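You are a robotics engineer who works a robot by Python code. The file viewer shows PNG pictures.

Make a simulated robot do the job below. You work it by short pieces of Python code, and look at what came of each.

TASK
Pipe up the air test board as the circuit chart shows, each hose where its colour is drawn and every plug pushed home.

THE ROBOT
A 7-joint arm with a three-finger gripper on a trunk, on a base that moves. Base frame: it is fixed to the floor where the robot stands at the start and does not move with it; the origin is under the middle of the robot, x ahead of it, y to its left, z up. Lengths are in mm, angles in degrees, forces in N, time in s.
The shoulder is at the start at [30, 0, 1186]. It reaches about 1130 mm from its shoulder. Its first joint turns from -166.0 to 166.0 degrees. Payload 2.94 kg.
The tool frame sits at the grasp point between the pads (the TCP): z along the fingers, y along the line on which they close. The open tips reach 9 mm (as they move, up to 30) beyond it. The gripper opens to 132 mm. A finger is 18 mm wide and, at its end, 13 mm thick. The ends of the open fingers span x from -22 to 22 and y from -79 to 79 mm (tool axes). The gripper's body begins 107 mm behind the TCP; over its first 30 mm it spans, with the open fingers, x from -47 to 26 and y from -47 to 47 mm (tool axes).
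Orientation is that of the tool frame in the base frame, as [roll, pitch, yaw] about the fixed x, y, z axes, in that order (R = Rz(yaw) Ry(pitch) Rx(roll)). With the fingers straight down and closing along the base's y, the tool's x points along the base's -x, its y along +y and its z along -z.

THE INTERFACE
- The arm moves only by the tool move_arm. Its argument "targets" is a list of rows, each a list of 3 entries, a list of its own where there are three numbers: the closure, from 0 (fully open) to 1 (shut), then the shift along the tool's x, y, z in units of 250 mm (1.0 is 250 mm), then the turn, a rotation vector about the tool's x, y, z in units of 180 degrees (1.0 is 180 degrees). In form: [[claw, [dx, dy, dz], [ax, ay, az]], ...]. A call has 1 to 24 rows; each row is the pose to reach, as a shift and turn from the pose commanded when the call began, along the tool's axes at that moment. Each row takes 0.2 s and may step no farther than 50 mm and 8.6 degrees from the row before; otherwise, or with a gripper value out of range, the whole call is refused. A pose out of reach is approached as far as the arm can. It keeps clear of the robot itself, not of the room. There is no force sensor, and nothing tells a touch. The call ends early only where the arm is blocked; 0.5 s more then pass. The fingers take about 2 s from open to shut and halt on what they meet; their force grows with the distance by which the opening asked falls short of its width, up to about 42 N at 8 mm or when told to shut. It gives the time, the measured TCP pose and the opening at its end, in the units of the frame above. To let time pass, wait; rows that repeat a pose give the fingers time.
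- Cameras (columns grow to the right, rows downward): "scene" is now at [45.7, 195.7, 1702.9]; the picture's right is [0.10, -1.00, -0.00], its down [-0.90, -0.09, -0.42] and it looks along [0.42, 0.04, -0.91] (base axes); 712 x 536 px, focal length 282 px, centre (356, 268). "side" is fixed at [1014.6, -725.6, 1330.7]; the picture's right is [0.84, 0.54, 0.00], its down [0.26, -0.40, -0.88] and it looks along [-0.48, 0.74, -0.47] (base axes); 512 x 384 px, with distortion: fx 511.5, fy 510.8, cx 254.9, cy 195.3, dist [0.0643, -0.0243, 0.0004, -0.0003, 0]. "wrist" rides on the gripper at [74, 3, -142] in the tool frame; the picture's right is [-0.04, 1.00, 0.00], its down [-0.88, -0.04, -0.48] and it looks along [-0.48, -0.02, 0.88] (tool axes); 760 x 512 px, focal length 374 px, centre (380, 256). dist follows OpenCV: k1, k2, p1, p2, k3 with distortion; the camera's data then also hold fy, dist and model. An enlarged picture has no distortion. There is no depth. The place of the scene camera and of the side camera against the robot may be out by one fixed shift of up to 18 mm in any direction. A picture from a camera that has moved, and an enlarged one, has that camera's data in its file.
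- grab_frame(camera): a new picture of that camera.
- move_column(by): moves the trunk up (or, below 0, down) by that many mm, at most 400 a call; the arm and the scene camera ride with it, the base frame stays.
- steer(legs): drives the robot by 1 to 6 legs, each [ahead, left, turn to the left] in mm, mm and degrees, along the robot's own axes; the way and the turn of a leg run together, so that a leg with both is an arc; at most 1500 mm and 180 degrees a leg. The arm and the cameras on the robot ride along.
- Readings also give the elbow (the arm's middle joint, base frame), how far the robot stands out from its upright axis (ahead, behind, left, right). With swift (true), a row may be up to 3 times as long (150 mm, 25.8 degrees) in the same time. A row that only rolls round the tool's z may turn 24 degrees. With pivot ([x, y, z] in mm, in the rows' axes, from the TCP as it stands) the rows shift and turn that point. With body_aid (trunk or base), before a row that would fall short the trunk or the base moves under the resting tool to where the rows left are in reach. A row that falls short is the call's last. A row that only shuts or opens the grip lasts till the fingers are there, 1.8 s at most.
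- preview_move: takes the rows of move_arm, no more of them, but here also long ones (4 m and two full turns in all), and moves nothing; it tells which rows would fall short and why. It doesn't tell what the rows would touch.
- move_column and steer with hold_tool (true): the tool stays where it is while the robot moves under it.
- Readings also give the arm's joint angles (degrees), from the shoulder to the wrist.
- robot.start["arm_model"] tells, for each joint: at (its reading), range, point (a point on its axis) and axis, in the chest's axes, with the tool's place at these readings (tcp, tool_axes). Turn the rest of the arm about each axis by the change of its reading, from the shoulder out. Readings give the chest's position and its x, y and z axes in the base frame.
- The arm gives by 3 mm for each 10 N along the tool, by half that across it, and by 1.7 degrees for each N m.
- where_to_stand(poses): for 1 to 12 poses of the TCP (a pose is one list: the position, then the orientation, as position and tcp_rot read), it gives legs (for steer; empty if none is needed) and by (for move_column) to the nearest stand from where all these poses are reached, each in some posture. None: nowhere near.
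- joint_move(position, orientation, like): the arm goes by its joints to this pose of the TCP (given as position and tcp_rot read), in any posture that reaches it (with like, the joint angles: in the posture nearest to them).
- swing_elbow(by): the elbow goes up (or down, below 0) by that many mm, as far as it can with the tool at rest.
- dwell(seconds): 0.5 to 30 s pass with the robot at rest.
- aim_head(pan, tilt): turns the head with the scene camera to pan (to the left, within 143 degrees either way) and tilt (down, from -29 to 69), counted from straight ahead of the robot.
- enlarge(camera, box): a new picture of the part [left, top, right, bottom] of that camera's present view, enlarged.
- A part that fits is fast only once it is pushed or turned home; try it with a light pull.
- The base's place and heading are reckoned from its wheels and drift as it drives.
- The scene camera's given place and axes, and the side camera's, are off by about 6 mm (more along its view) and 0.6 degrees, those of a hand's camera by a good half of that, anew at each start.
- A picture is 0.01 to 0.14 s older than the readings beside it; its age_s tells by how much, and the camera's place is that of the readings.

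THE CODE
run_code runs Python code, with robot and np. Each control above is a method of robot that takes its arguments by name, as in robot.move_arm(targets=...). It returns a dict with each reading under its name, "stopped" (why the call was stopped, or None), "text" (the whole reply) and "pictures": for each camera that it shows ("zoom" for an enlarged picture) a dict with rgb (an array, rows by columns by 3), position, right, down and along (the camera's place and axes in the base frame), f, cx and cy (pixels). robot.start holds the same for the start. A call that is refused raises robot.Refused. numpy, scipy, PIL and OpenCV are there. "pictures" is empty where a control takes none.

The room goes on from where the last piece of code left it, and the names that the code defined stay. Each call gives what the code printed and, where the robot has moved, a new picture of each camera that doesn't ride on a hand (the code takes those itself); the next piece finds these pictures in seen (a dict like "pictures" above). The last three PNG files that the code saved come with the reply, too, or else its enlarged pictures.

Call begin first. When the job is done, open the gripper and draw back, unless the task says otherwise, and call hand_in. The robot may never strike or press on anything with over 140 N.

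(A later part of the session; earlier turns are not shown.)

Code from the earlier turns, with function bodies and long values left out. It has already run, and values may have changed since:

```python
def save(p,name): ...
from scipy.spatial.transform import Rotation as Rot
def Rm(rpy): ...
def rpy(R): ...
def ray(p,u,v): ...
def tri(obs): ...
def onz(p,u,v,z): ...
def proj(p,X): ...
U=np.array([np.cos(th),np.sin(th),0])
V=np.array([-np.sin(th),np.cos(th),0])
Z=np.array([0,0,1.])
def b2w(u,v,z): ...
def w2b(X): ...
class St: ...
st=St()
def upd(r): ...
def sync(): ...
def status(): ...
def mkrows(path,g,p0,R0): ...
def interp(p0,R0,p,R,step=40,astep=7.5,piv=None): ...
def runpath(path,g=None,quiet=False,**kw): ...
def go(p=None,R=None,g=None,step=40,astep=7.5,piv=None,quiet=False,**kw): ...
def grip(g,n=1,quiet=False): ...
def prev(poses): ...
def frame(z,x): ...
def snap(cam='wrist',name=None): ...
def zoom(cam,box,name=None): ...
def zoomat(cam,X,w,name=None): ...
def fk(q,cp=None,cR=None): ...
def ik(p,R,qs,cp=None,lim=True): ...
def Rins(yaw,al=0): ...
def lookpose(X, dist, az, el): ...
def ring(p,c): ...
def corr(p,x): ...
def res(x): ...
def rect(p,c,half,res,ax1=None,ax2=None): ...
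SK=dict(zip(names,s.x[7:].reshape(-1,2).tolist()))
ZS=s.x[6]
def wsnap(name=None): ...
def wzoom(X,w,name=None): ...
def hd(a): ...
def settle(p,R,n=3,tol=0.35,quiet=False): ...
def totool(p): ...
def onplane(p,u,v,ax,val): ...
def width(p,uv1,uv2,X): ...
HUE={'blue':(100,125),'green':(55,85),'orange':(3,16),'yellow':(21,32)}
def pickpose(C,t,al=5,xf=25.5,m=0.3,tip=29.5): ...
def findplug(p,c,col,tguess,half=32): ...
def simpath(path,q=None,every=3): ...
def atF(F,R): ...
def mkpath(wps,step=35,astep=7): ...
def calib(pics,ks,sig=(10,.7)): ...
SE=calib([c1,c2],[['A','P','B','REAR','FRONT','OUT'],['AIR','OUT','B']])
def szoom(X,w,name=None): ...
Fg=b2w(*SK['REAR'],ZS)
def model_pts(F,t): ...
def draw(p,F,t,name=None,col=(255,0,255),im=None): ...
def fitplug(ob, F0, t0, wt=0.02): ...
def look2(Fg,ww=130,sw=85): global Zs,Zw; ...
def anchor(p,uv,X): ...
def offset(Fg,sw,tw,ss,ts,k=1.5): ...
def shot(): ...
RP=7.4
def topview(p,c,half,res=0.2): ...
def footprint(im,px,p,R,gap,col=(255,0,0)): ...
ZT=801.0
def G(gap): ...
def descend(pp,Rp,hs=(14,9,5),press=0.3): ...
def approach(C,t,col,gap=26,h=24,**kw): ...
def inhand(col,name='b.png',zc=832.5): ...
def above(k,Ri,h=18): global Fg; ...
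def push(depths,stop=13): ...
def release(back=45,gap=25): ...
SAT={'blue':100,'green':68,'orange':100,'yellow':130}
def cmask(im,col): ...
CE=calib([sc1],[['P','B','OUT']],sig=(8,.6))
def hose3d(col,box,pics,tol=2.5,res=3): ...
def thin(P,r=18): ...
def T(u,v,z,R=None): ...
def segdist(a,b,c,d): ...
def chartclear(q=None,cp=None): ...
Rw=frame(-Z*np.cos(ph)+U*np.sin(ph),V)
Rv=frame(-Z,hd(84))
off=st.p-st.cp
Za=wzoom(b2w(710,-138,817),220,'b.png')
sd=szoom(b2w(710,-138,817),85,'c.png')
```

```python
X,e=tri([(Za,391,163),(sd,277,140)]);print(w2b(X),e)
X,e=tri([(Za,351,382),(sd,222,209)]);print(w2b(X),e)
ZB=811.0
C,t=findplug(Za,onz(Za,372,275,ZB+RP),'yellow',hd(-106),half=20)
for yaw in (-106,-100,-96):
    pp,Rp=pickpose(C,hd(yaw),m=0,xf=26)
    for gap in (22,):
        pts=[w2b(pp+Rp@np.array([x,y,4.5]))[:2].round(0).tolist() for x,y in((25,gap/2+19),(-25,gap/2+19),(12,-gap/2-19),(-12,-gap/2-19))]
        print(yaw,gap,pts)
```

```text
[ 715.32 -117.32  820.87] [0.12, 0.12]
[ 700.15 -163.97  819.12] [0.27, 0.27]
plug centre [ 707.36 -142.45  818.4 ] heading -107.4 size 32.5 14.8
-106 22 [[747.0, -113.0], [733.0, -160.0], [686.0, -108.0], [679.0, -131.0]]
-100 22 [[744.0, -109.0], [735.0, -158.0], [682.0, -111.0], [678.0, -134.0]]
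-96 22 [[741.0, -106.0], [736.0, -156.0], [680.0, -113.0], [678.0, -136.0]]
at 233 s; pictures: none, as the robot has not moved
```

```python
ZB=812.8
off=st.p-st.cp
descend(b2w(716,-92,842.8),Rv,hs=(15,6),press=0)
grip(1.0,3)
go(st.cp+6*Z)
Rv2=frame(-Z,hd(91))
go(st.cp+b2w(-10,-42,0),Rv2,step=15)
go(st.cp-5.5*Z)
grip(G(18),2)
go(st.cp+40*Z,step=15)
Za=wzoom(b2w(700,-185,820),220,'b.png')
C,t=findplug(Za,b2w(702,-184,ZB+RP),'yellow',hd(-100),half=24);draw(Za,C+13*t,t,'b.png')
pp,Rp=pickpose(C,t,m=0,xf=26)
print([w2b(pp+Rp@np.array([x,y,4.5]))[:2].round(0).tolist() for x,y in((25,31),(-25,31),(12,-31),(-12,-31))])
```

```text
descended: miss [ 1.    0.25 -0.5 ] offs [-0.04  4.3  -2.76] now [ 0.97  4.55 -3.26]
t 236.5 tcp(b) [716.81 -91.68 842.4 ] err(b) [ 0.78  4.62 -3.16] rerr(b) [-0.18  0.22 -0.1 ] gap 2.4 J [-13.6, 29.6, 15.9, 70.9, -0.1, 63.4, 89.5] elb [ 323.81  -44.4  1260.6 ] stop None
t 237.2 tcp(b) [716.38 -91.42 849.5 ] err(b) [ 0.34  4.89 -2.06] rerr(b) [-0.18  0.22 -0.1 ] gap 2.4 J [-13.6, 29.4, 15.6, 70.7, -0.1, 64.0, 89.5] elb [ 322.47  -45.72 1262.6 ] stop None
t 238.3 tcp(b) [ 707.38 -134.47  848.8 ] err(b) [ 1.35  3.83 -2.76] rerr(b) [-0.5  -0.11 -0.2 ] gap 2.4 J [-10.1, 28.5, 16.0, 71.6, -0.3, 63.3, 79.1] elb [ 318.76  -62.36 1270.4 ] stop None
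t 238.9 tcp(b) [ 706.82 -133.41  844.3 ] err(b) [ 0.78  4.9  -1.76] rerr(b) [-0.5  -0.11 -0.2 ] gap 2.4 J [-10.1, 28.8, 16.3, 71.7, -0.4, 62.8, 79.2] elb [ 317.06  -63.23 1267.  ] stop None
t 239.9 tcp(b) [ 706.5 -133.4  843.9] err(b) [ 0.47  4.91 -2.16] rerr(b) [-0.5  -0.01 -0.2 ] gap 18.7 J [-10.1, 28.8, 16.3, 71.7, -0.4, 62.8, 79.2] elb [ 319.53  -61.15 1264.1 ] stop None
t 241.0 tcp(b) [ 706.32 -134.18  884.1 ] err(b) [ 0.28  4.12 -1.96] rerr(b) [-0.1 -0.1 -0.2] gap 18.7 J [-9.8, 27.7, 14.5, 70.4, 0.1, 67.0, 78.7] elb [ 309.03  -63.03 1275.3 ] stop None
plug centre [ 695.68 -180.    820.2 ] heading -118.8 size 32.1 15.8
[[742.0, -160.0], [718.0, -204.0], [681.0, -142.0], [670.0, -163.0]]
at 241 s; pictures: scene, side, b.png
```

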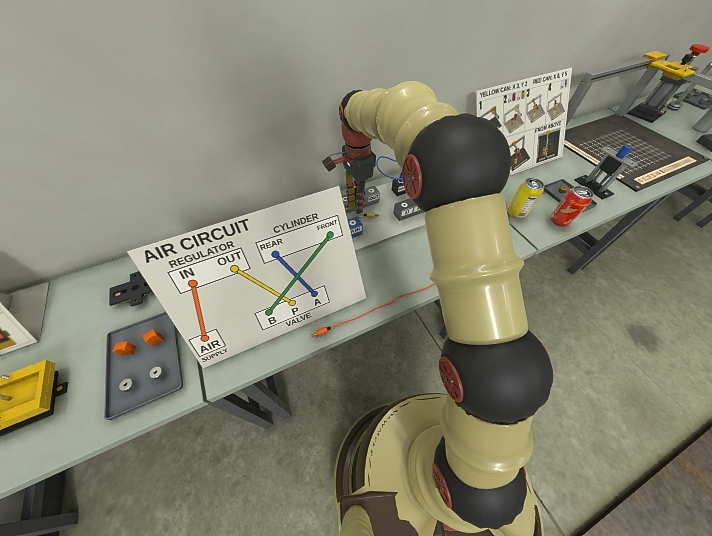

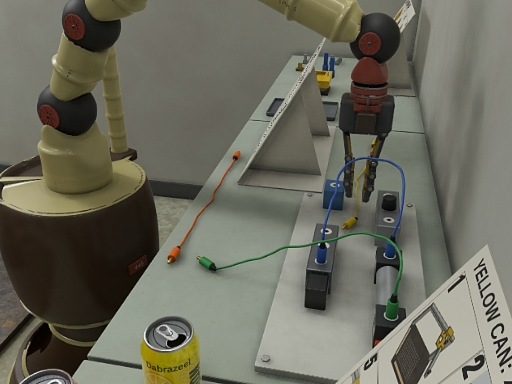

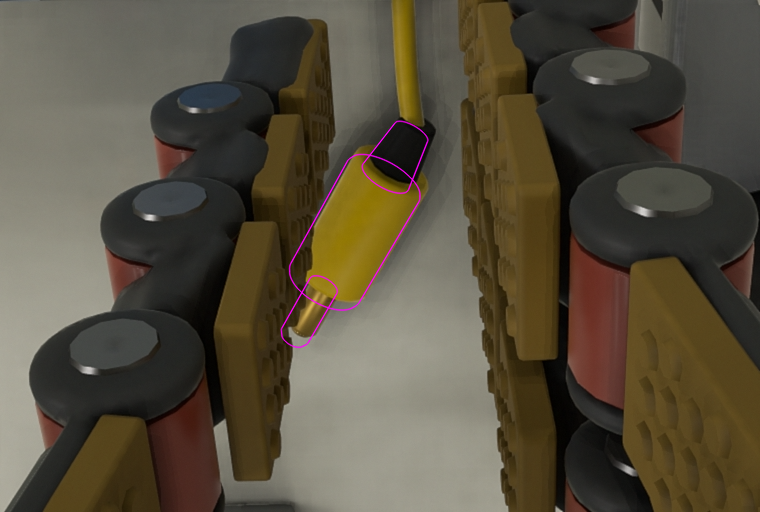

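```python
HUE['yellow']=(23,32);SAT['yellow']=170
C,t=findplug(Za,C,'yellow',t,half=26)
pp,Rp=pickpose(C,t,m=0,xf=26)
go(pp+50*Z-(st.p-st.cp),Rp,g=G(23),step=15)
Za=wzoom(C,200);C,t=findplug(Za,C,'yellow',t,half=26);draw(Za,C+13*t,t,'a.png')
for dy in (0,5):
    tt_=Rot.from_rotvec(np.radians(dy)*Z).apply(t)
    pp,Rp=pickpose(C,tt_,m=0,xf=26)
    print([w2b(pp+Rp@np.array([x,y,4.5]))[:2].round(0).tolist() for x,y in((25,30.5),(-25,30.5),(12,-30.5),(-12,-30.5))])
zoom('side',[300,110,460,250],'b.png')
```

```text
plug centre [ 697.15 -178.39  820.2 ] heading -118.5 size 29.7 14.3
t 242.2 tcp(b) [ 703.4  -165.41  892.7 ] err(b) [-0.72  3.76 -3.37] rerr(b) [ 0.04 -0.14 -0.15] gap 23.8 J [-9.1, 29.2, 13.5, 68.1, -5.0, 70.4, 109.2] elb [ 315.62  -67.39 1274.  ] stop None
plug centre [ 697.53 -178.41  820.2 ] heading -118.6 size 29.4 14.1
[[743.0, -158.0], [719.0, -202.0], [684.0, -140.0], [672.0, -161.0]]
[[741.0, -154.0], [721.0, -200.0], [680.0, -142.0], [671.0, -164.0]]
at 242 s; pictures: scene, side, a.png, b.png
```

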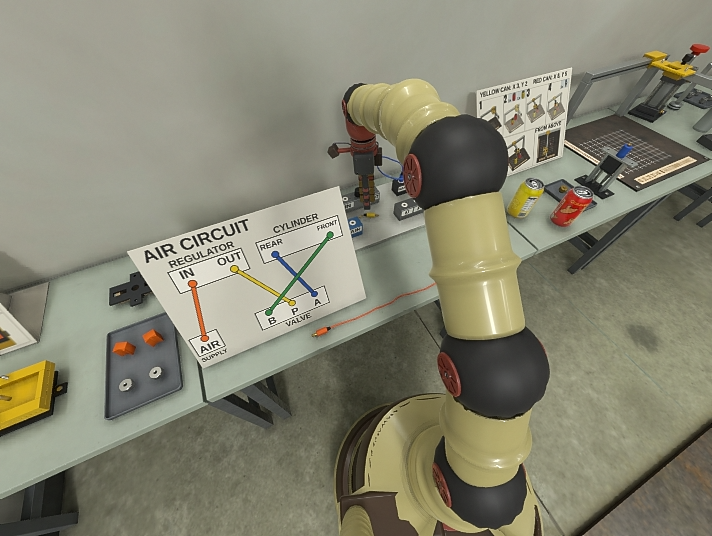

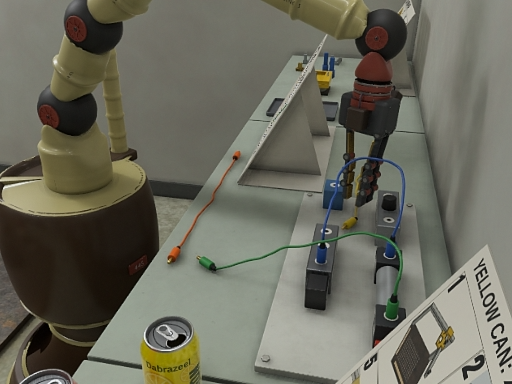

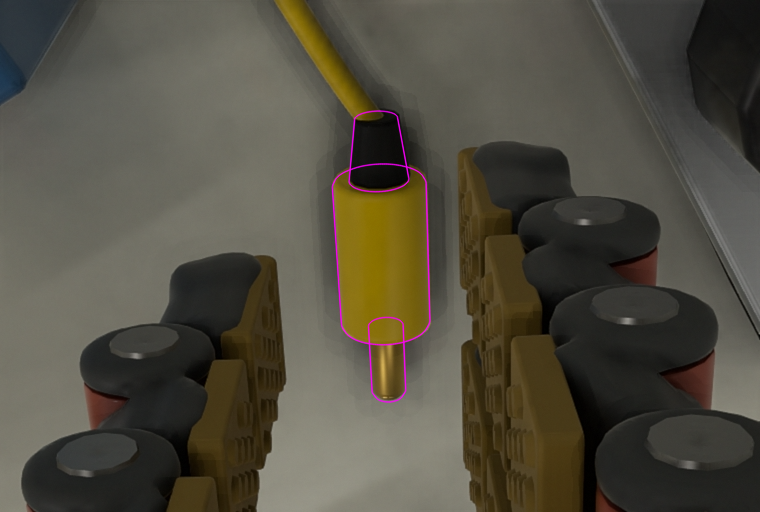

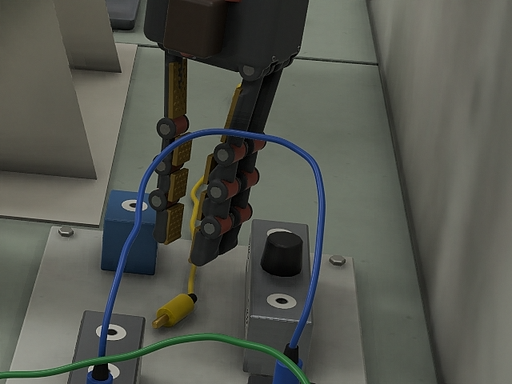

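```python
t0=t.copy();t=Rot.from_rotvec(np.radians(5)*Z).apply(t0)
pp,Rp=pickpose(C,t,m=0,xf=26)
descend(pp-0.7*Rp[:,1],Rp,hs=(24,14,7,3),press=0.8)
go(st.cp-1.2*Z);go(st.cp+1.0*Z)
f=inhand('yellow',zc=832.5+ZB-ZT)
```

```text
descended: miss [ 0.89 -1.15 -1.21] offs [-0.64  3.74 -2.92] now [ 0.25  2.59 -3.32]
t 245.7 tcp(b) [ 703.63 -165.38  842.9 ] err(b) [ 0.03  2.56 -2.12] rerr(b) [-0.08 -0.18  0.09] gap 23.1 J [-9.3, 29.9, 16.1, 70.2, -5.4, 64.5, 104.9] elb [ 324.32  -64.63 1260.6 ] stop None
t 246.0 tcp(b) [ 703.53 -165.35  842.9 ] err(b) [-0.07  2.6  -3.12] rerr(b) [-0.08 -0.18  0.09] gap 23.4 J [-9.3, 29.9, 16.1, 70.2, -5.4, 64.5, 104.8] elb [ 324.32  -64.63 1260.6 ] stop None
plug centre [ 696.97 -178.64  820.2 ] heading -118.9 size 30.2 14.4
F in tool [-25.54  -2.04  26.42] [-0.99 -0.09  0.09]
at 246 s; pictures: scene, side, b.png
```

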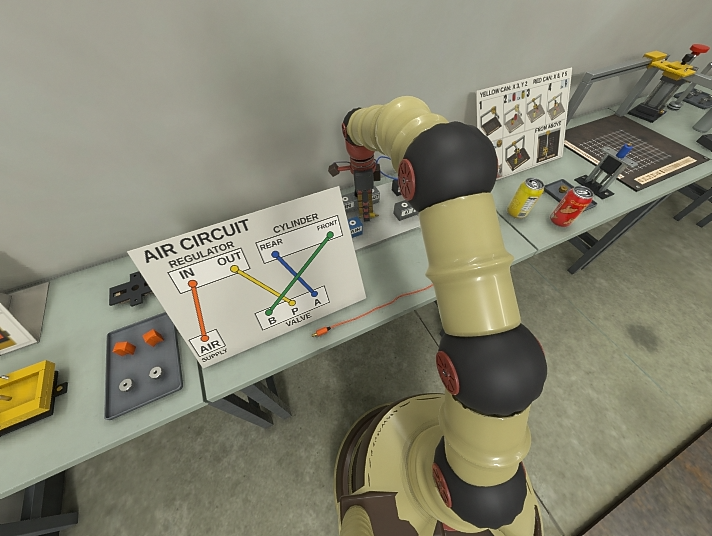

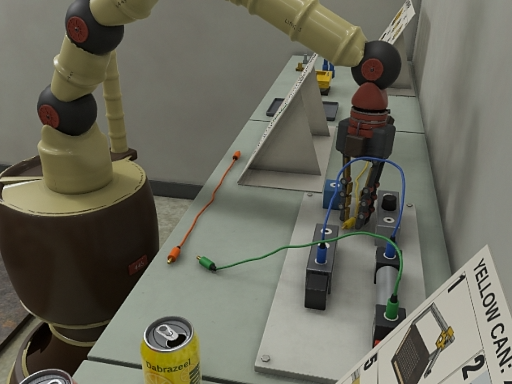

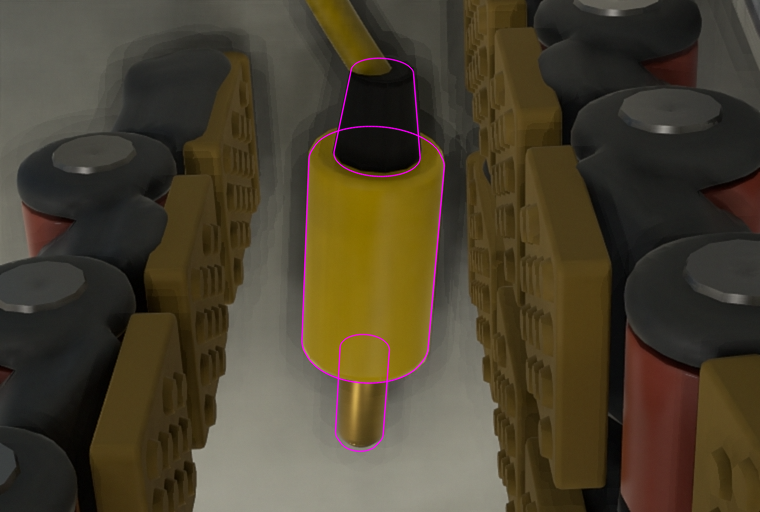

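```python
go(st.cp-0.8*Z,quiet=True)
grip(1.0,2)
go(st.cp+25*Z)
Zf=wzoom(st.p+st.R@np.array([-13,0,26]),150,'b.png')
FT=np.array([-26.,0,26.5])
wps=[atF(b2w(705,-160,930),Rp),atF(b2w(730,-90,1080),frame(-Z+0.3*U+0.1*V,V+0.3*U)),atF(b2w(760,-80,1180),frame(-0.45*Z+U+0.35*V,Z+0.5*V)),atF(b2w(760,-90,1270),Rins(10,5))]
path=mkpath(wps,step=25)
q=np.array(st.last['joint angles'])
for i,(p,R) in enumerate(path):
    q,e=ik(p,R,q)
    if i%2==0: print(i,q.round(0),round(e,1),w2b(p+R@FT).round(0),chartclear(q))
```

```text
t 248.0 tcp(b) [ 704.17 -162.18  843.  ] err(b) [ 0.58  5.77 -2.22] rerr(b) [-0.13 -0.05  0.08] gap 15.0 J [-9.4, 29.9, 16.1, 70.1, -5.4, 64.5, 105.0] elb [ 324.32  -64.63 1260.6 ] stop None
t 248.7 tcp(b) [ 703.71 -163.71  866.4 ] err(b) [ 0.11  4.24 -3.82] rerr(b) [-0.04 -0.09  0.08] gap 15.0 J [-9.3, 29.2, 15.1, 69.4, -5.3, 67.0, 104.7] elb [ 318.35  -63.49 1264.4 ] stop None
0 [-10.  30.  15.  66.  -5.  70. 105.] 0.0 [ 695. -185.  867.] [231, 155, 173, 174]
2 [-11.  29.  14.  62.  -5.  76. 106.] 0.0 [ 702. -168.  909.] [244, 175, 168, 169]
4 [-12.  27.  14.  60.  -3.  78. 105.] 0.0 [ 708. -151.  949.] [267, 200, 160, 167]
6 [-12.  23.  14.  61.  -0.  76. 102.] 0.0 [ 714. -134.  986.] [298, 228, 155, 171]
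8 [-12.  21.  14.  61.   3.  75. 100.] 0.0 [ 721. -116. 1024.] [326, 256, 160, 186]
10 [-12.  18.  13.  61.   6.  74.  98.] 0.0 [ 727.  -99. 1061.] [351, 283, 174, 207]
12 [-11.  14.  13.  63.  13.  69.  96.] 0.0 [ 733.  -89. 1091.] [379, 303, 189, 228]
14 [-8. 10. 14. 70. 23. 60. 95.] 0.0 [ 740.  -87. 1113.] [408, 311, 197, 242]
16 [-5.  5. 14. 76. 35. 51. 92.] 0.0 [ 747.  -84. 1136.] [431, 309, 203, 253]
18 [-4.  2. 15. 83. 50. 43. 85.] 0.0 [ 753.  -82. 1158.] [448, 300, 205, 261]
20 [-3. -1. 15. 90. 69. 36. 73.] 0.0 [ 760.  -80. 1180.] [459, 284, 205, 265]
22 [-2. -3. 15. 92. 83. 33. 73.] 0.0 [ 760.  -84. 1216.] [472, 290, 224, 290]
24 [-3. -5. 15. 94. 98. 30. 71.] 0.0 [ 760.  -88. 1252.] [483, 293, 242, 313]
at 249 s; pictures: scene, side, b.png
```

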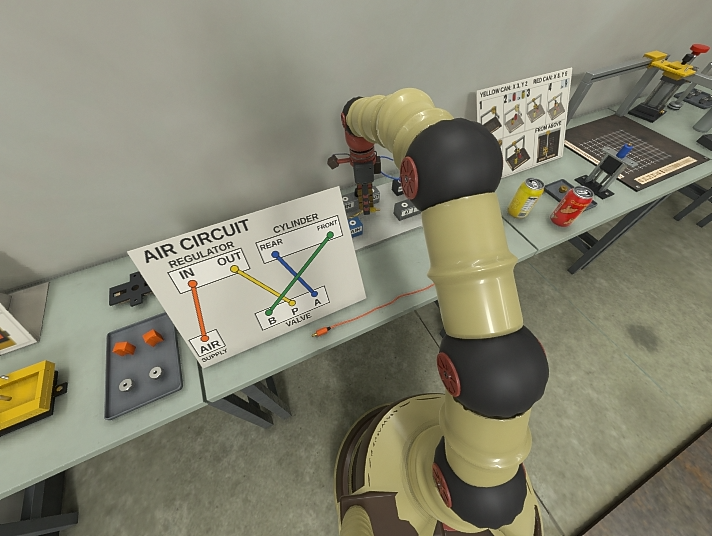

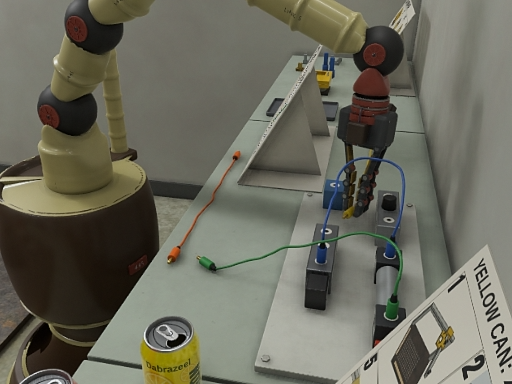

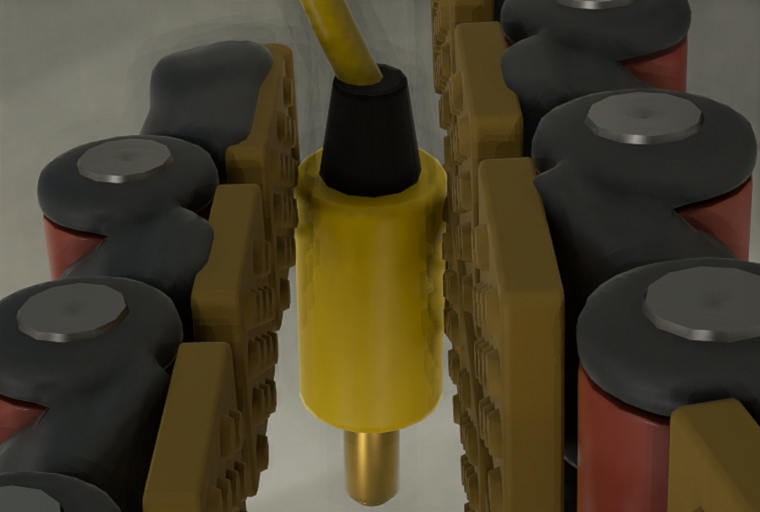

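```python
go(st.cp-23*Z,step=10)
grip(G(22),2)
f=inhand('yellow','a.png',zc=832.5+ZB-ZT)
go(st.cp+(-25.5-f[0])*t+0.5*Z)
go(st.cp-1.3*Z)
f=inhand('yellow','c.png',zc=832.5+ZB-ZT)
```

```text
t 249.9 tcp(b) [ 704.28 -164.77  845.  ] err(b) [ 0.68  3.18 -2.22] rerr(b) [-0.17 -0.14  0.09] gap 15.0 J [-9.3, 29.9, 16.1, 69.9, -5.4, 64.8, 104.9] elb [ 325.02  -68.52 1259.1 ] stop None
t 250.8 tcp(b) [ 704.34 -164.9   844.6 ] err(b) [ 0.74  3.05 -2.62] rerr(b) [-0.13 -0.05  0.08] gap 22.2 J [-9.3, 30.0, 16.1, 69.8, -5.5, 64.9, 104.9] elb [ 325.92  -66.93 1260.4 ] stop None
plug centre [ 696.62 -179.48  820.2 ] heading -116.2 size 29.9 14.0
F in tool [-27.17  -1.93  26.62] [-0.99 -0.05  0.09]
t 251.5 tcp(b) [ 704.53 -166.68  845.1 ] err(b) [ 1.6   2.8  -2.62] rerr(b) [-0.13 -0.05  0.08] gap 22.2 J [-9.2, 29.9, 16.1, 69.9, -5.5, 64.9, 104.8] elb [ 326.28  -68.56 1259.4 ] stop None
t 252.0 tcp(b) [ 704.5  -166.77  844.6 ] err(b) [ 1.57  2.71 -1.82] rerr(b) [-0.13 -0.05  0.08] gap 22.2 J [-9.2, 29.9, 16.1, 69.9, -5.5, 64.9, 104.8] elb [ 326.28  -68.56 1259.4 ] stop None
plug centre [ 697.41 -179.11  820.2 ] heading -115.8 size 29.7 14.1
F in tool [-24.88  -2.15  26.41] [-1.   -0.04  0.09]
at 252 s; pictures: scene, side, a.png, c.png
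```

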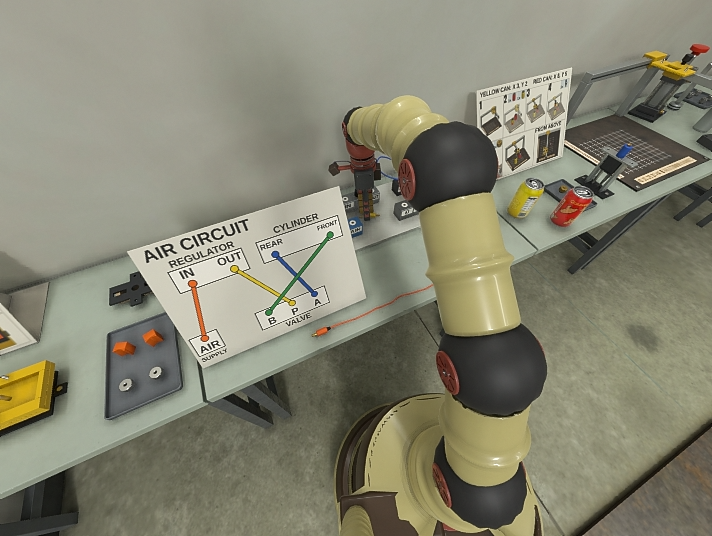

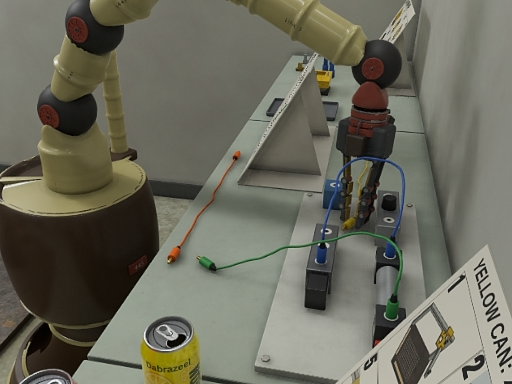

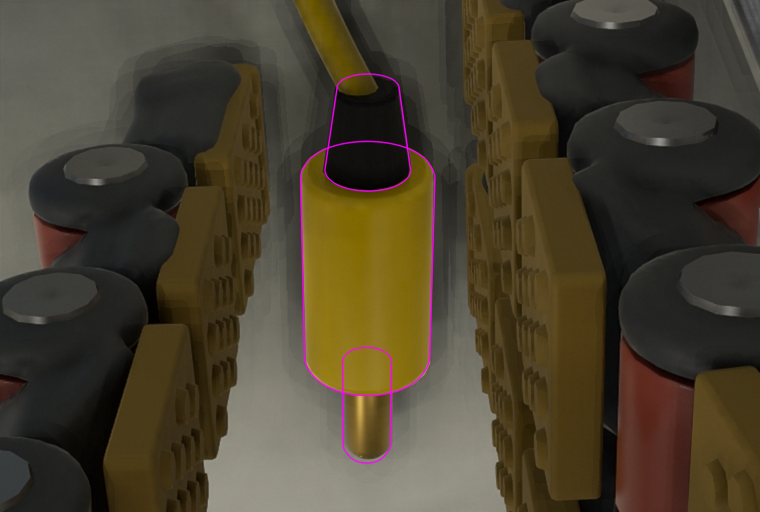

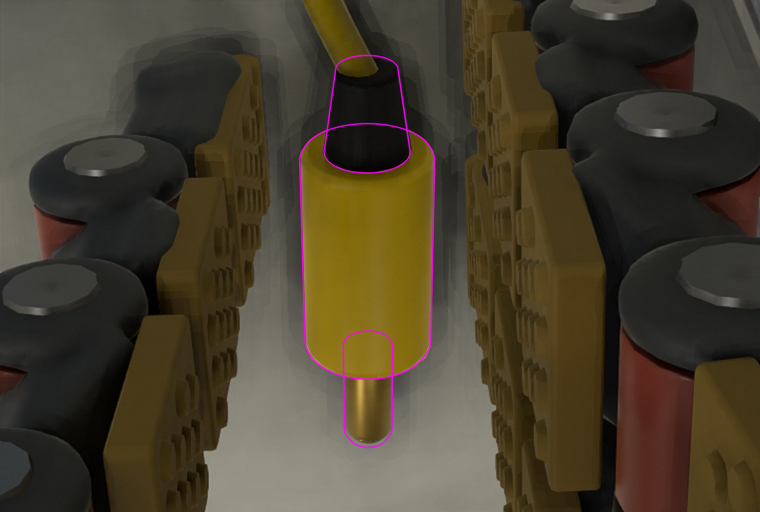

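```python
Rp=Rot.from_rotvec(np.radians(-2.3)*Z).as_matrix()@st.cR
go(st.cp-0.8*st.R[:,1]-0.5*Z,Rp,quiet=True)
grip(G(11),1);grip(1.0,2)
go(st.cp+25*Z)
Zf=wzoom(st.p+st.R@np.array([-13,0,26]),150,'b.png')
```

```text
t 253.6 tcp(b) [ 702.56 -165.1   843.3 ] err(b) [ 0.36  4.07 -2.62] rerr(b) [-0.18  0.31  0.15] gap 14.8 J [-9.3, 30.0, 16.1, 69.8, -5.6, 65.3, 107.1] elb [ 322.41  -66.91 1257.  ] stop None
t 254.4 tcp(b) [ 702.52 -165.19  843.3 ] err(b) [ 0.33  3.97 -2.62] rerr(b) [-0.14  0.18  0.26] gap 14.8 J [-9.2, 30.1, 16.1, 69.8, -5.3, 65.2, 106.8] elb [ 326.3   -67.07 1258.4 ] stop None
t 255.6 tcp(b) [ 702.49 -165.28  870.2 ] err(b) [ 0.3   3.88 -0.72] rerr(b) [ 0.09 -0.04  0.17] gap 14.8 J [-9.1, 29.4, 14.9, 69.0, -5.1, 67.8, 106.5] elb [ 318.35  -66.37 1267.5 ] stop None
at 256 s; pictures: scene, side, b.png
```

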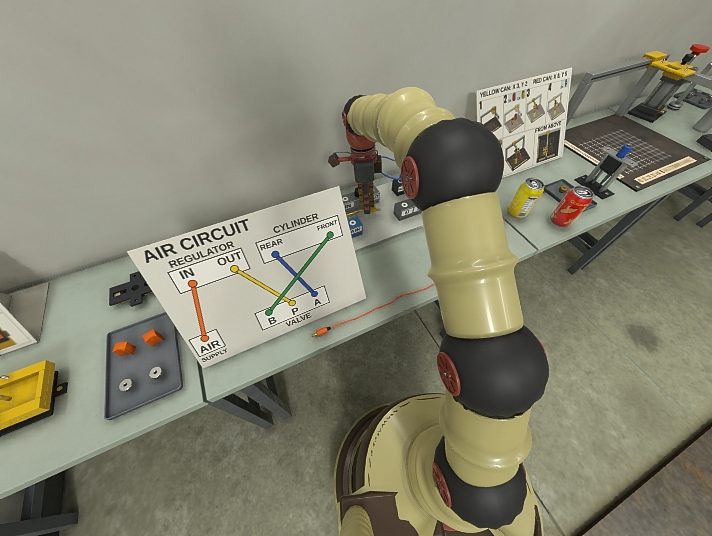

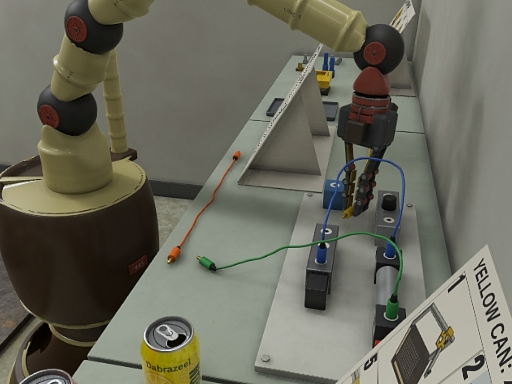

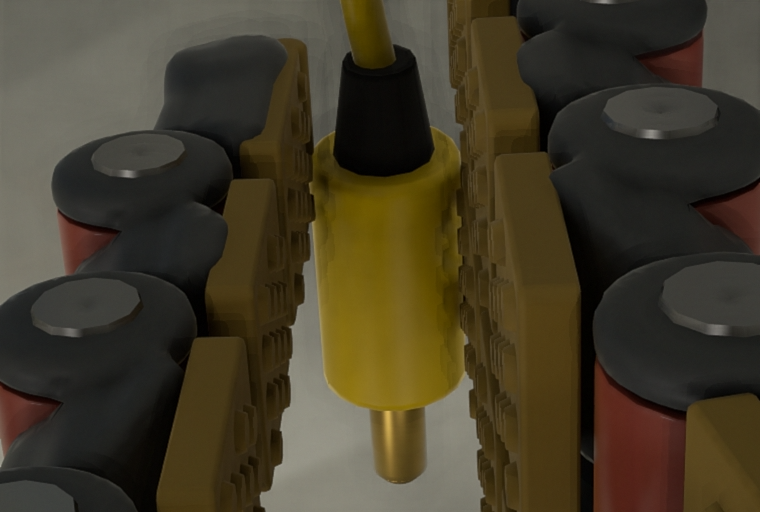

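```python
FT=np.array([-27.8,0,26.8])
wps=[atF(b2w(708,-160,930),Rp),atF(b2w(735,-90,1080),frame(-Z+0.3*U+0.1*V,V+0.3*U)),atF(b2w(750,-90,1180),frame(-0.45*Z+U+0.35*V,Z+0.5*V)),atF(b2w(750,-120,1260),Rins(10,5))]
runpath(mkpath(wps,step=22,astep=5))
r=robot.dwell(seconds=1.5);upd(r)
W=wsnap('a.png')
```

```text
t 263.3 tcp(b) [ 725.7  -118.96 1288.6 ] err(b) [-0.39  5.25 -1.43] rerr(b) [-0.29  0.14  0.21] gap 14.8 J [-0.4, -12.5, 26.5, 88.8, 102.0, 30.6, 73.0] elb [  67.95  -26.73 1363.7 ] stop None
at 265 s; pictures: scene, side, a.png
```

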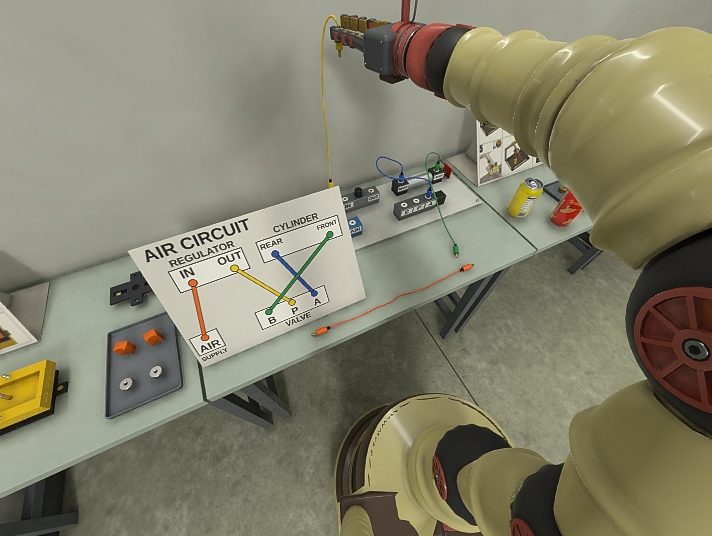

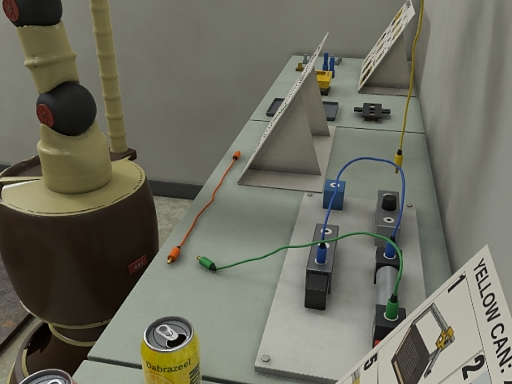

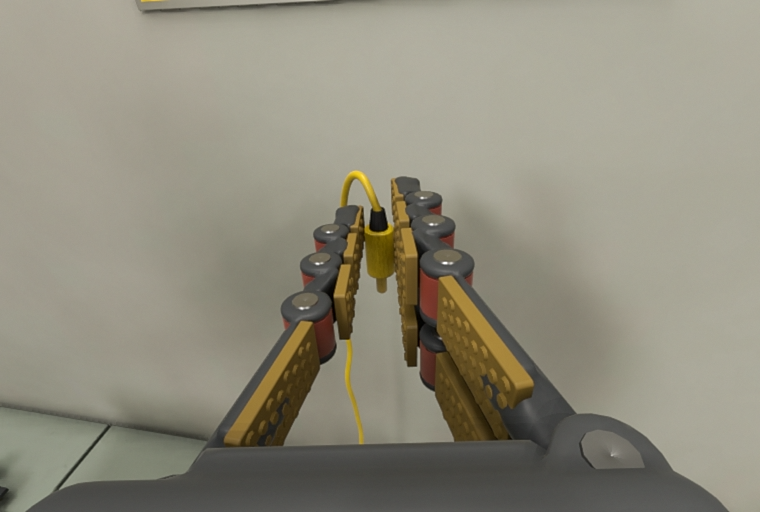

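```python
sA=corr(snap('scene'),CE);sd=corr(snap('side'),SE)
X,e=tri([(sA,330.5,182),(sd,400,153)]);print('free plug top',w2b(X),e,'F',w2b(st.p+st.R@FT))
wps=[atF(b2w(720,-140,1290),Rins(10,5)),atF(b2w(570,-165,1290),Rins(10,5)),atF(b2w(470,-305,1270),Rins(0,5)),atF(b2w(470,-305,1170),Rins(0,5))]
path=mkpath(wps,step=20,astep=5)
q=np.array(st.last['joint angles'])
for i,(p,R) in enumerate(path):
    q,e=ik(p,R,q)
    if i%2==0: print(i,q.round(0),round(e,1),w2b(p+R@FT).round(0),chartclear(q),w2b(fk(q)[2][3]).round(0))
print(robot.preview_move(targets=mkrows(path[:24],st.g,st.cp,st.cR))['text'],len(path))
```

```text
free plug top [776.68 -80.18 928.4 ] [0.79, 0.79] F [ 749.19 -114.62 1258.89]
0 [  2. -13.  26.  88.  99.  32.  76.] 0.0 [ 740. -127. 1270.] [496, 319, 265, 337] [  70.  -24. 1366.]
2 [  4. -15.  26.  88.  95.  34.  81.] 0.0 [ 720. -140. 1290.] [514, 349, 288, 361] [  56.  -19. 1368.]
4 [  7. -19.  26.  92.  94.  37.  81.] 0.0 [ 682. -146. 1290.] [539, 370, 293, 368] [  28.   -7. 1369.]
6 [ 10. -23.  26.  96.  93.  41.  82.] 0.0 [ 645. -152. 1290.] [562, 393, 302, 378] [   2.    9. 1368.]
8 [ 14. -27.  26.  99.  92.  45.  83.] 0.0 [ 607. -159. 1290.] [584, 419, 316, 392] [ -20.   27. 1364.]
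10 [ 19. -30.  26. 102.  90.  49.  84.] 0.0 [ 570. -165. 1290.] [602, 446, 333, 409] [ -37.   47. 1360.]
12 [ 24. -31.  26. 103.  90.  52.  83.] 0.0 [ 548. -196. 1286.] [607, 469, 354, 426] [ -35.   56. 1359.]
14 [ 30. -31.  26. 104.  90.  55.  82.] 0.0 [ 526. -227. 1281.] [609, 492, 376, 446] [ -29.   63. 1359.]
16 [ 35. -31.  27. 104.  90.  59.  82.] 0.0 [ 503. -258. 1277.] [610, 515, 400, 466] [ -21.   66. 1359.]
18 [ 41. -30.  27. 104.  90.  62.  81.] 0.0 [ 481. -289. 1272.] [611, 539, 426, 489] [ -12.   66. 1360.]
20 [ 43. -29.  27. 106.  91.  63.  77.] 0.0 [ 470. -305. 1250.] [607, 543, 429, 488] [  -6.   62. 1361.]
22 [ 43. -29.  27. 111.  94.  63.  71.] 0.0 [ 470. -305. 1210.] [598, 527, 410, 465] [  -2.   55. 1361.]
24 [ 43. -27.  28. 115.  97.  64.  64.] 0.0 [ 470. -305. 1170.] [588, 511, 395, 445] [   3.   44. 1363.]
every row is in reach 25
at 268 s; pictures: scene, side
```

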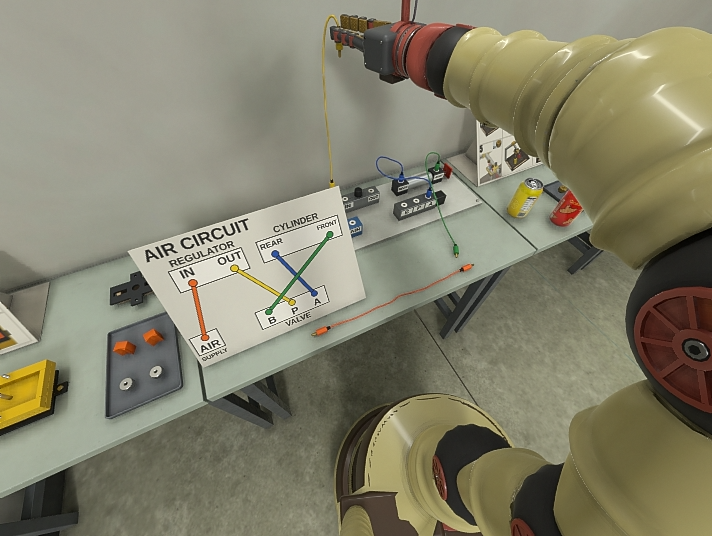

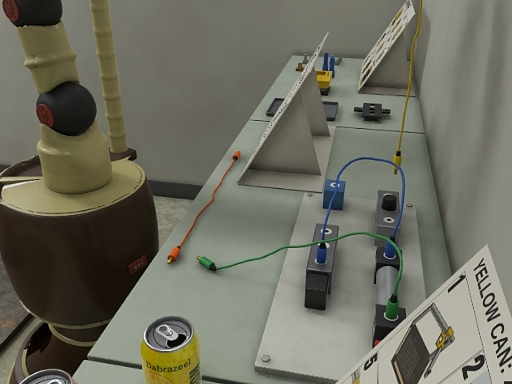

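```python
wps=[atF(b2w(730,-140,1290),Rins(10,5)),atF(b2w(570,-175,1290),Rins(10,5)),atF(b2w(480,-305,1260),Rins(0,5)),atF(b2w(480,-305,1205),Rins(0,5))]
runpath(mkpath(wps,step=14,astep=4))
r=robot.dwell(seconds=2);upd(r)
W=wsnap('a.png')
```

```text
t 276.0 tcp(b) [ 455.52 -301.14 1233.3 ] err(b) [-0.21  3.86 -1.73] rerr(b) [0.12 0.4  0.29] gap 14.8 J [41.1, -29.4, 28.5, 110.7, 95.0, 61.5, 70.3] elb [  -4.96   52.59 1360.9 ] stop None
at 278 s; pictures: scene, side, a.png
```

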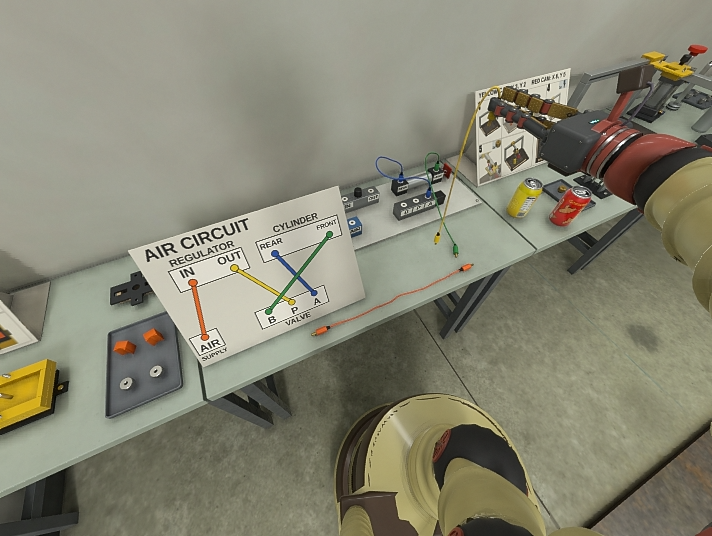

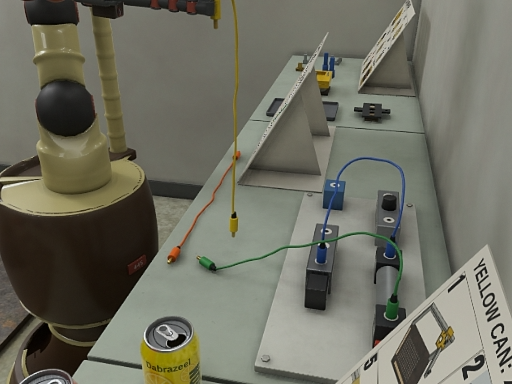

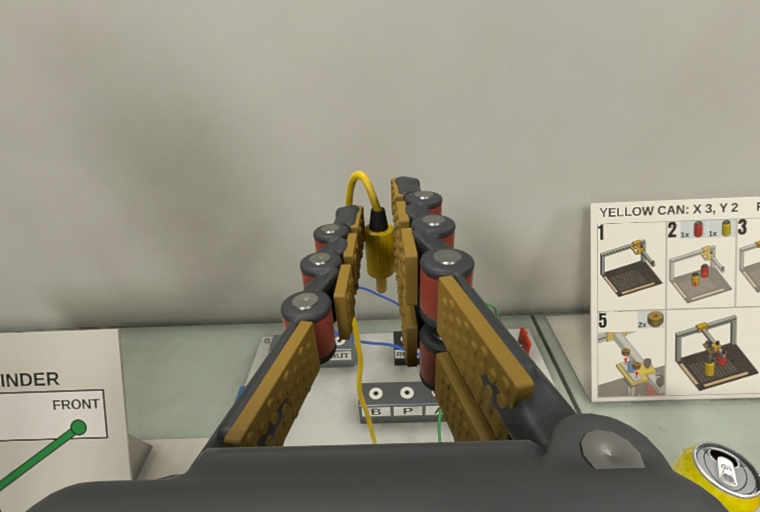

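```python
Ri=Rins(0,5)
runpath(mkpath([atF(b2w(490,-160,1205),Ri)],step=12))
r=robot.dwell(seconds=1);upd(r)
runpath(mkpath([atF(b2w(490,-160,1178),Ri),atF(b2w(520,-195,1150),Ri),atF(b2w(570,-250,1080),Ri),atF(b2w(610,-270,1010),Ri)],step=15))
W=wsnap('a.png')
```

```text
t 285.4 tcp(b) [ 465.75 -155.01 1233.3 ] err(b) [ 0.02  4.99 -1.73] rerr(b) [0.06 0.2  0.2 ] gap 14.8 J [20.4, -44.2, 26.2, 123.3, 99.7, 41.3, 72.9] elb [-109.4   109.24 1326.  ] stop None
t 290.8 tcp(b) [ 584.32 -266.26 1038.5 ] err(b) [-1.41  3.74 -1.53] rerr(b) [-0.2  -0.   -0.29] gap 14.8 J [21.1, -20.7, 49.6, 107.1, 126.3, 54.4, 33.9] elb [  78.41  -54.06 1333.1 ] stop None
at 291 s; pictures: scene, side, a.png
```

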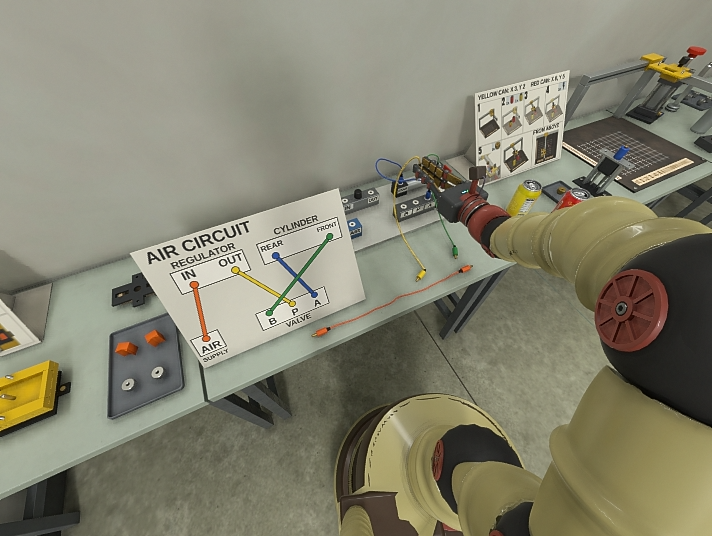

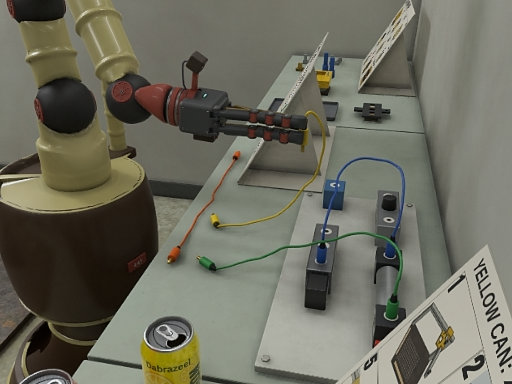

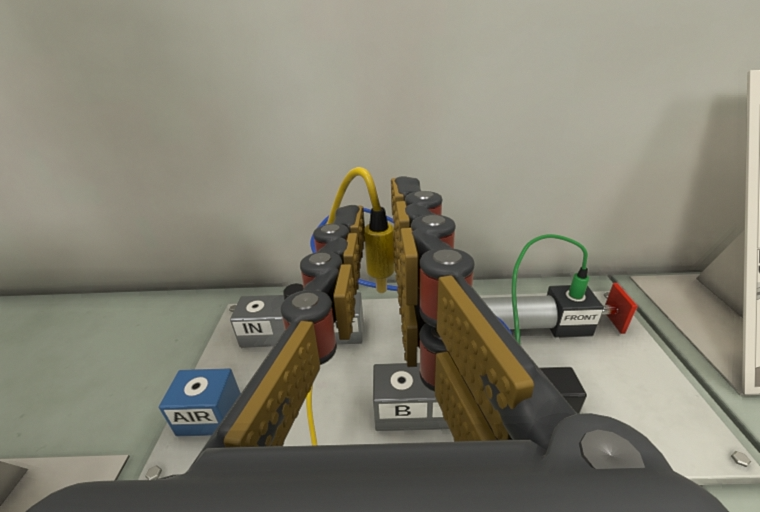

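```python
runpath(mkpath([atF(b2w(640,-235,965),Ri),atF(b2w(655,-208,915),Ri)],step=12))
W=wsnap('a.png');zoom('side',[180,130,440,325],'b.png')
runpath(mkpath([atF(b2w(720,-215,895),Ri)],step=12))
W=wsnap('c.png')
```

```text
t 294.7 tcp(b) [ 630.34 -204.38  943.  ] err(b) [-0.38  3.62 -2.03] rerr(b) [-0.19 -0.   -0.29] gap 14.8 J [9.7, -15.1, 59.3, 103.5, 144.3, 57.7, 18.0] elb [ 136.96  -75.93 1294.  ] stop None
t 296.5 tcp(b) [ 695.69 -211.92  922.3 ] err(b) [-0.04  3.08 -2.73] rerr(b) [-0.2  -0.   -0.19] gap 14.8 J [6.3, -5.7, 58.8, 93.4, 147.7, 55.8, 17.0] elb [ 189.21  -94.09 1272.2 ] stop None
at 297 s; pictures: scene, side, a.png, b.png, c.png
```

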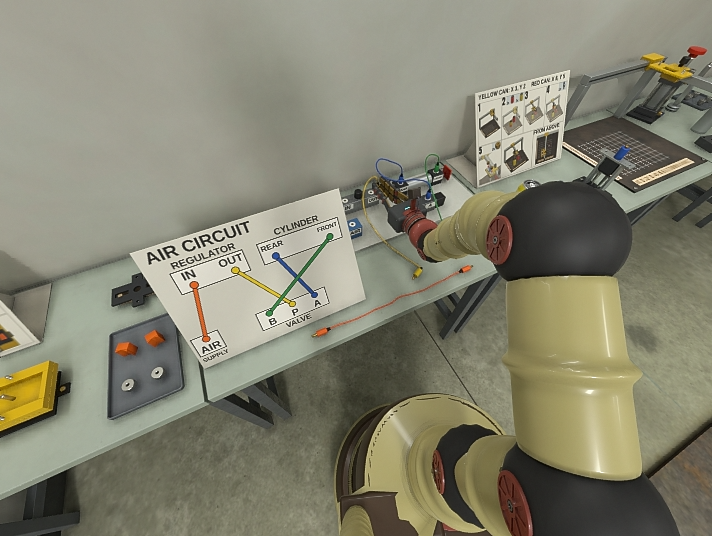

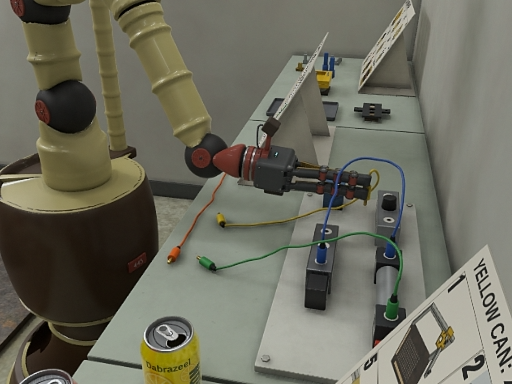

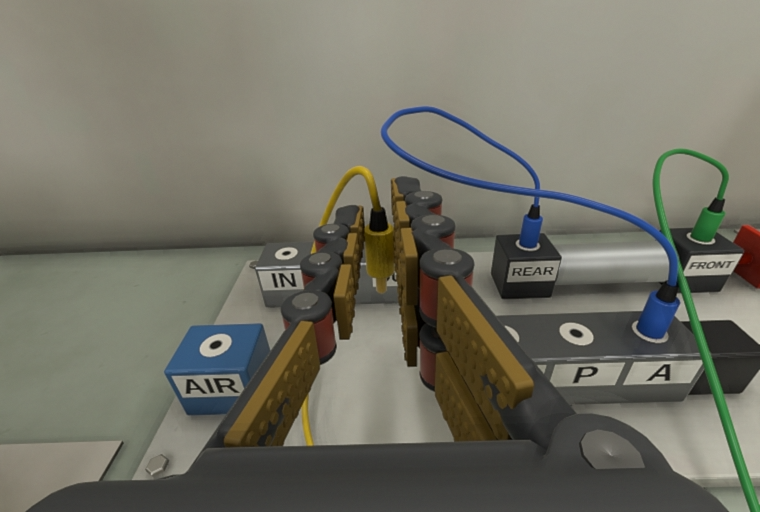

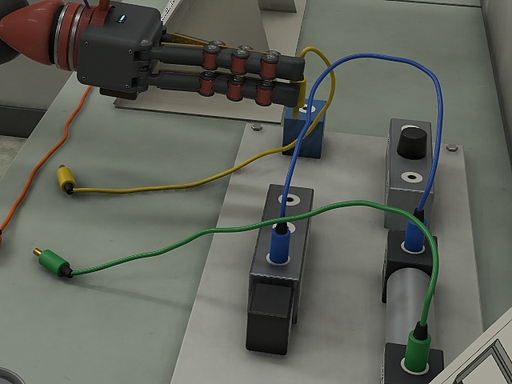

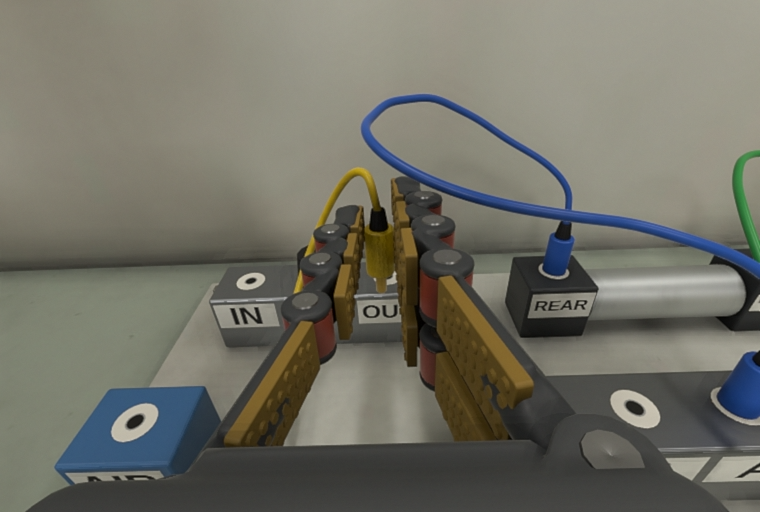

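```python
def above(k,Ri,hs=(45,30),h=18):
    global Fg
    Fg=b2w(*SK[k],ZS);os_=[st.p-st.cp]
    for hh in hs:
        p,R=atF(Fg+hh*Z,Ri);go(p-np.mean(os_,0),R,step=15,quiet=True,piv=FT);os_.append(st.p-st.cp)
    p,R=atF(Fg+h*Z,Ri);go(p-np.mean(os_[1:],0),R)
    look2(Fg);print('F',w2b(st.p+st.R@FT-Fg))
above('OUT',Ri,hs=(36,26));zoom('side',[290,150,440,262],'c.png')
```

```text
t 298.9 tcp(b) [ 740.89 -215.1   902.2 ] err(b) [ 0.55  4.14 -3.41] rerr(b) [-0.18 -0.   -0.29] gap 14.8 J [4.4, 1.5, 58.1, 86.4, 149.7, 54.8, 16.2] elb [ 227.1 -103.2 1248. ] stop None
F [ 0.68 -0.65 17.13]
at 299 s; pictures: scene, side, a.png, b.png, c.png
```

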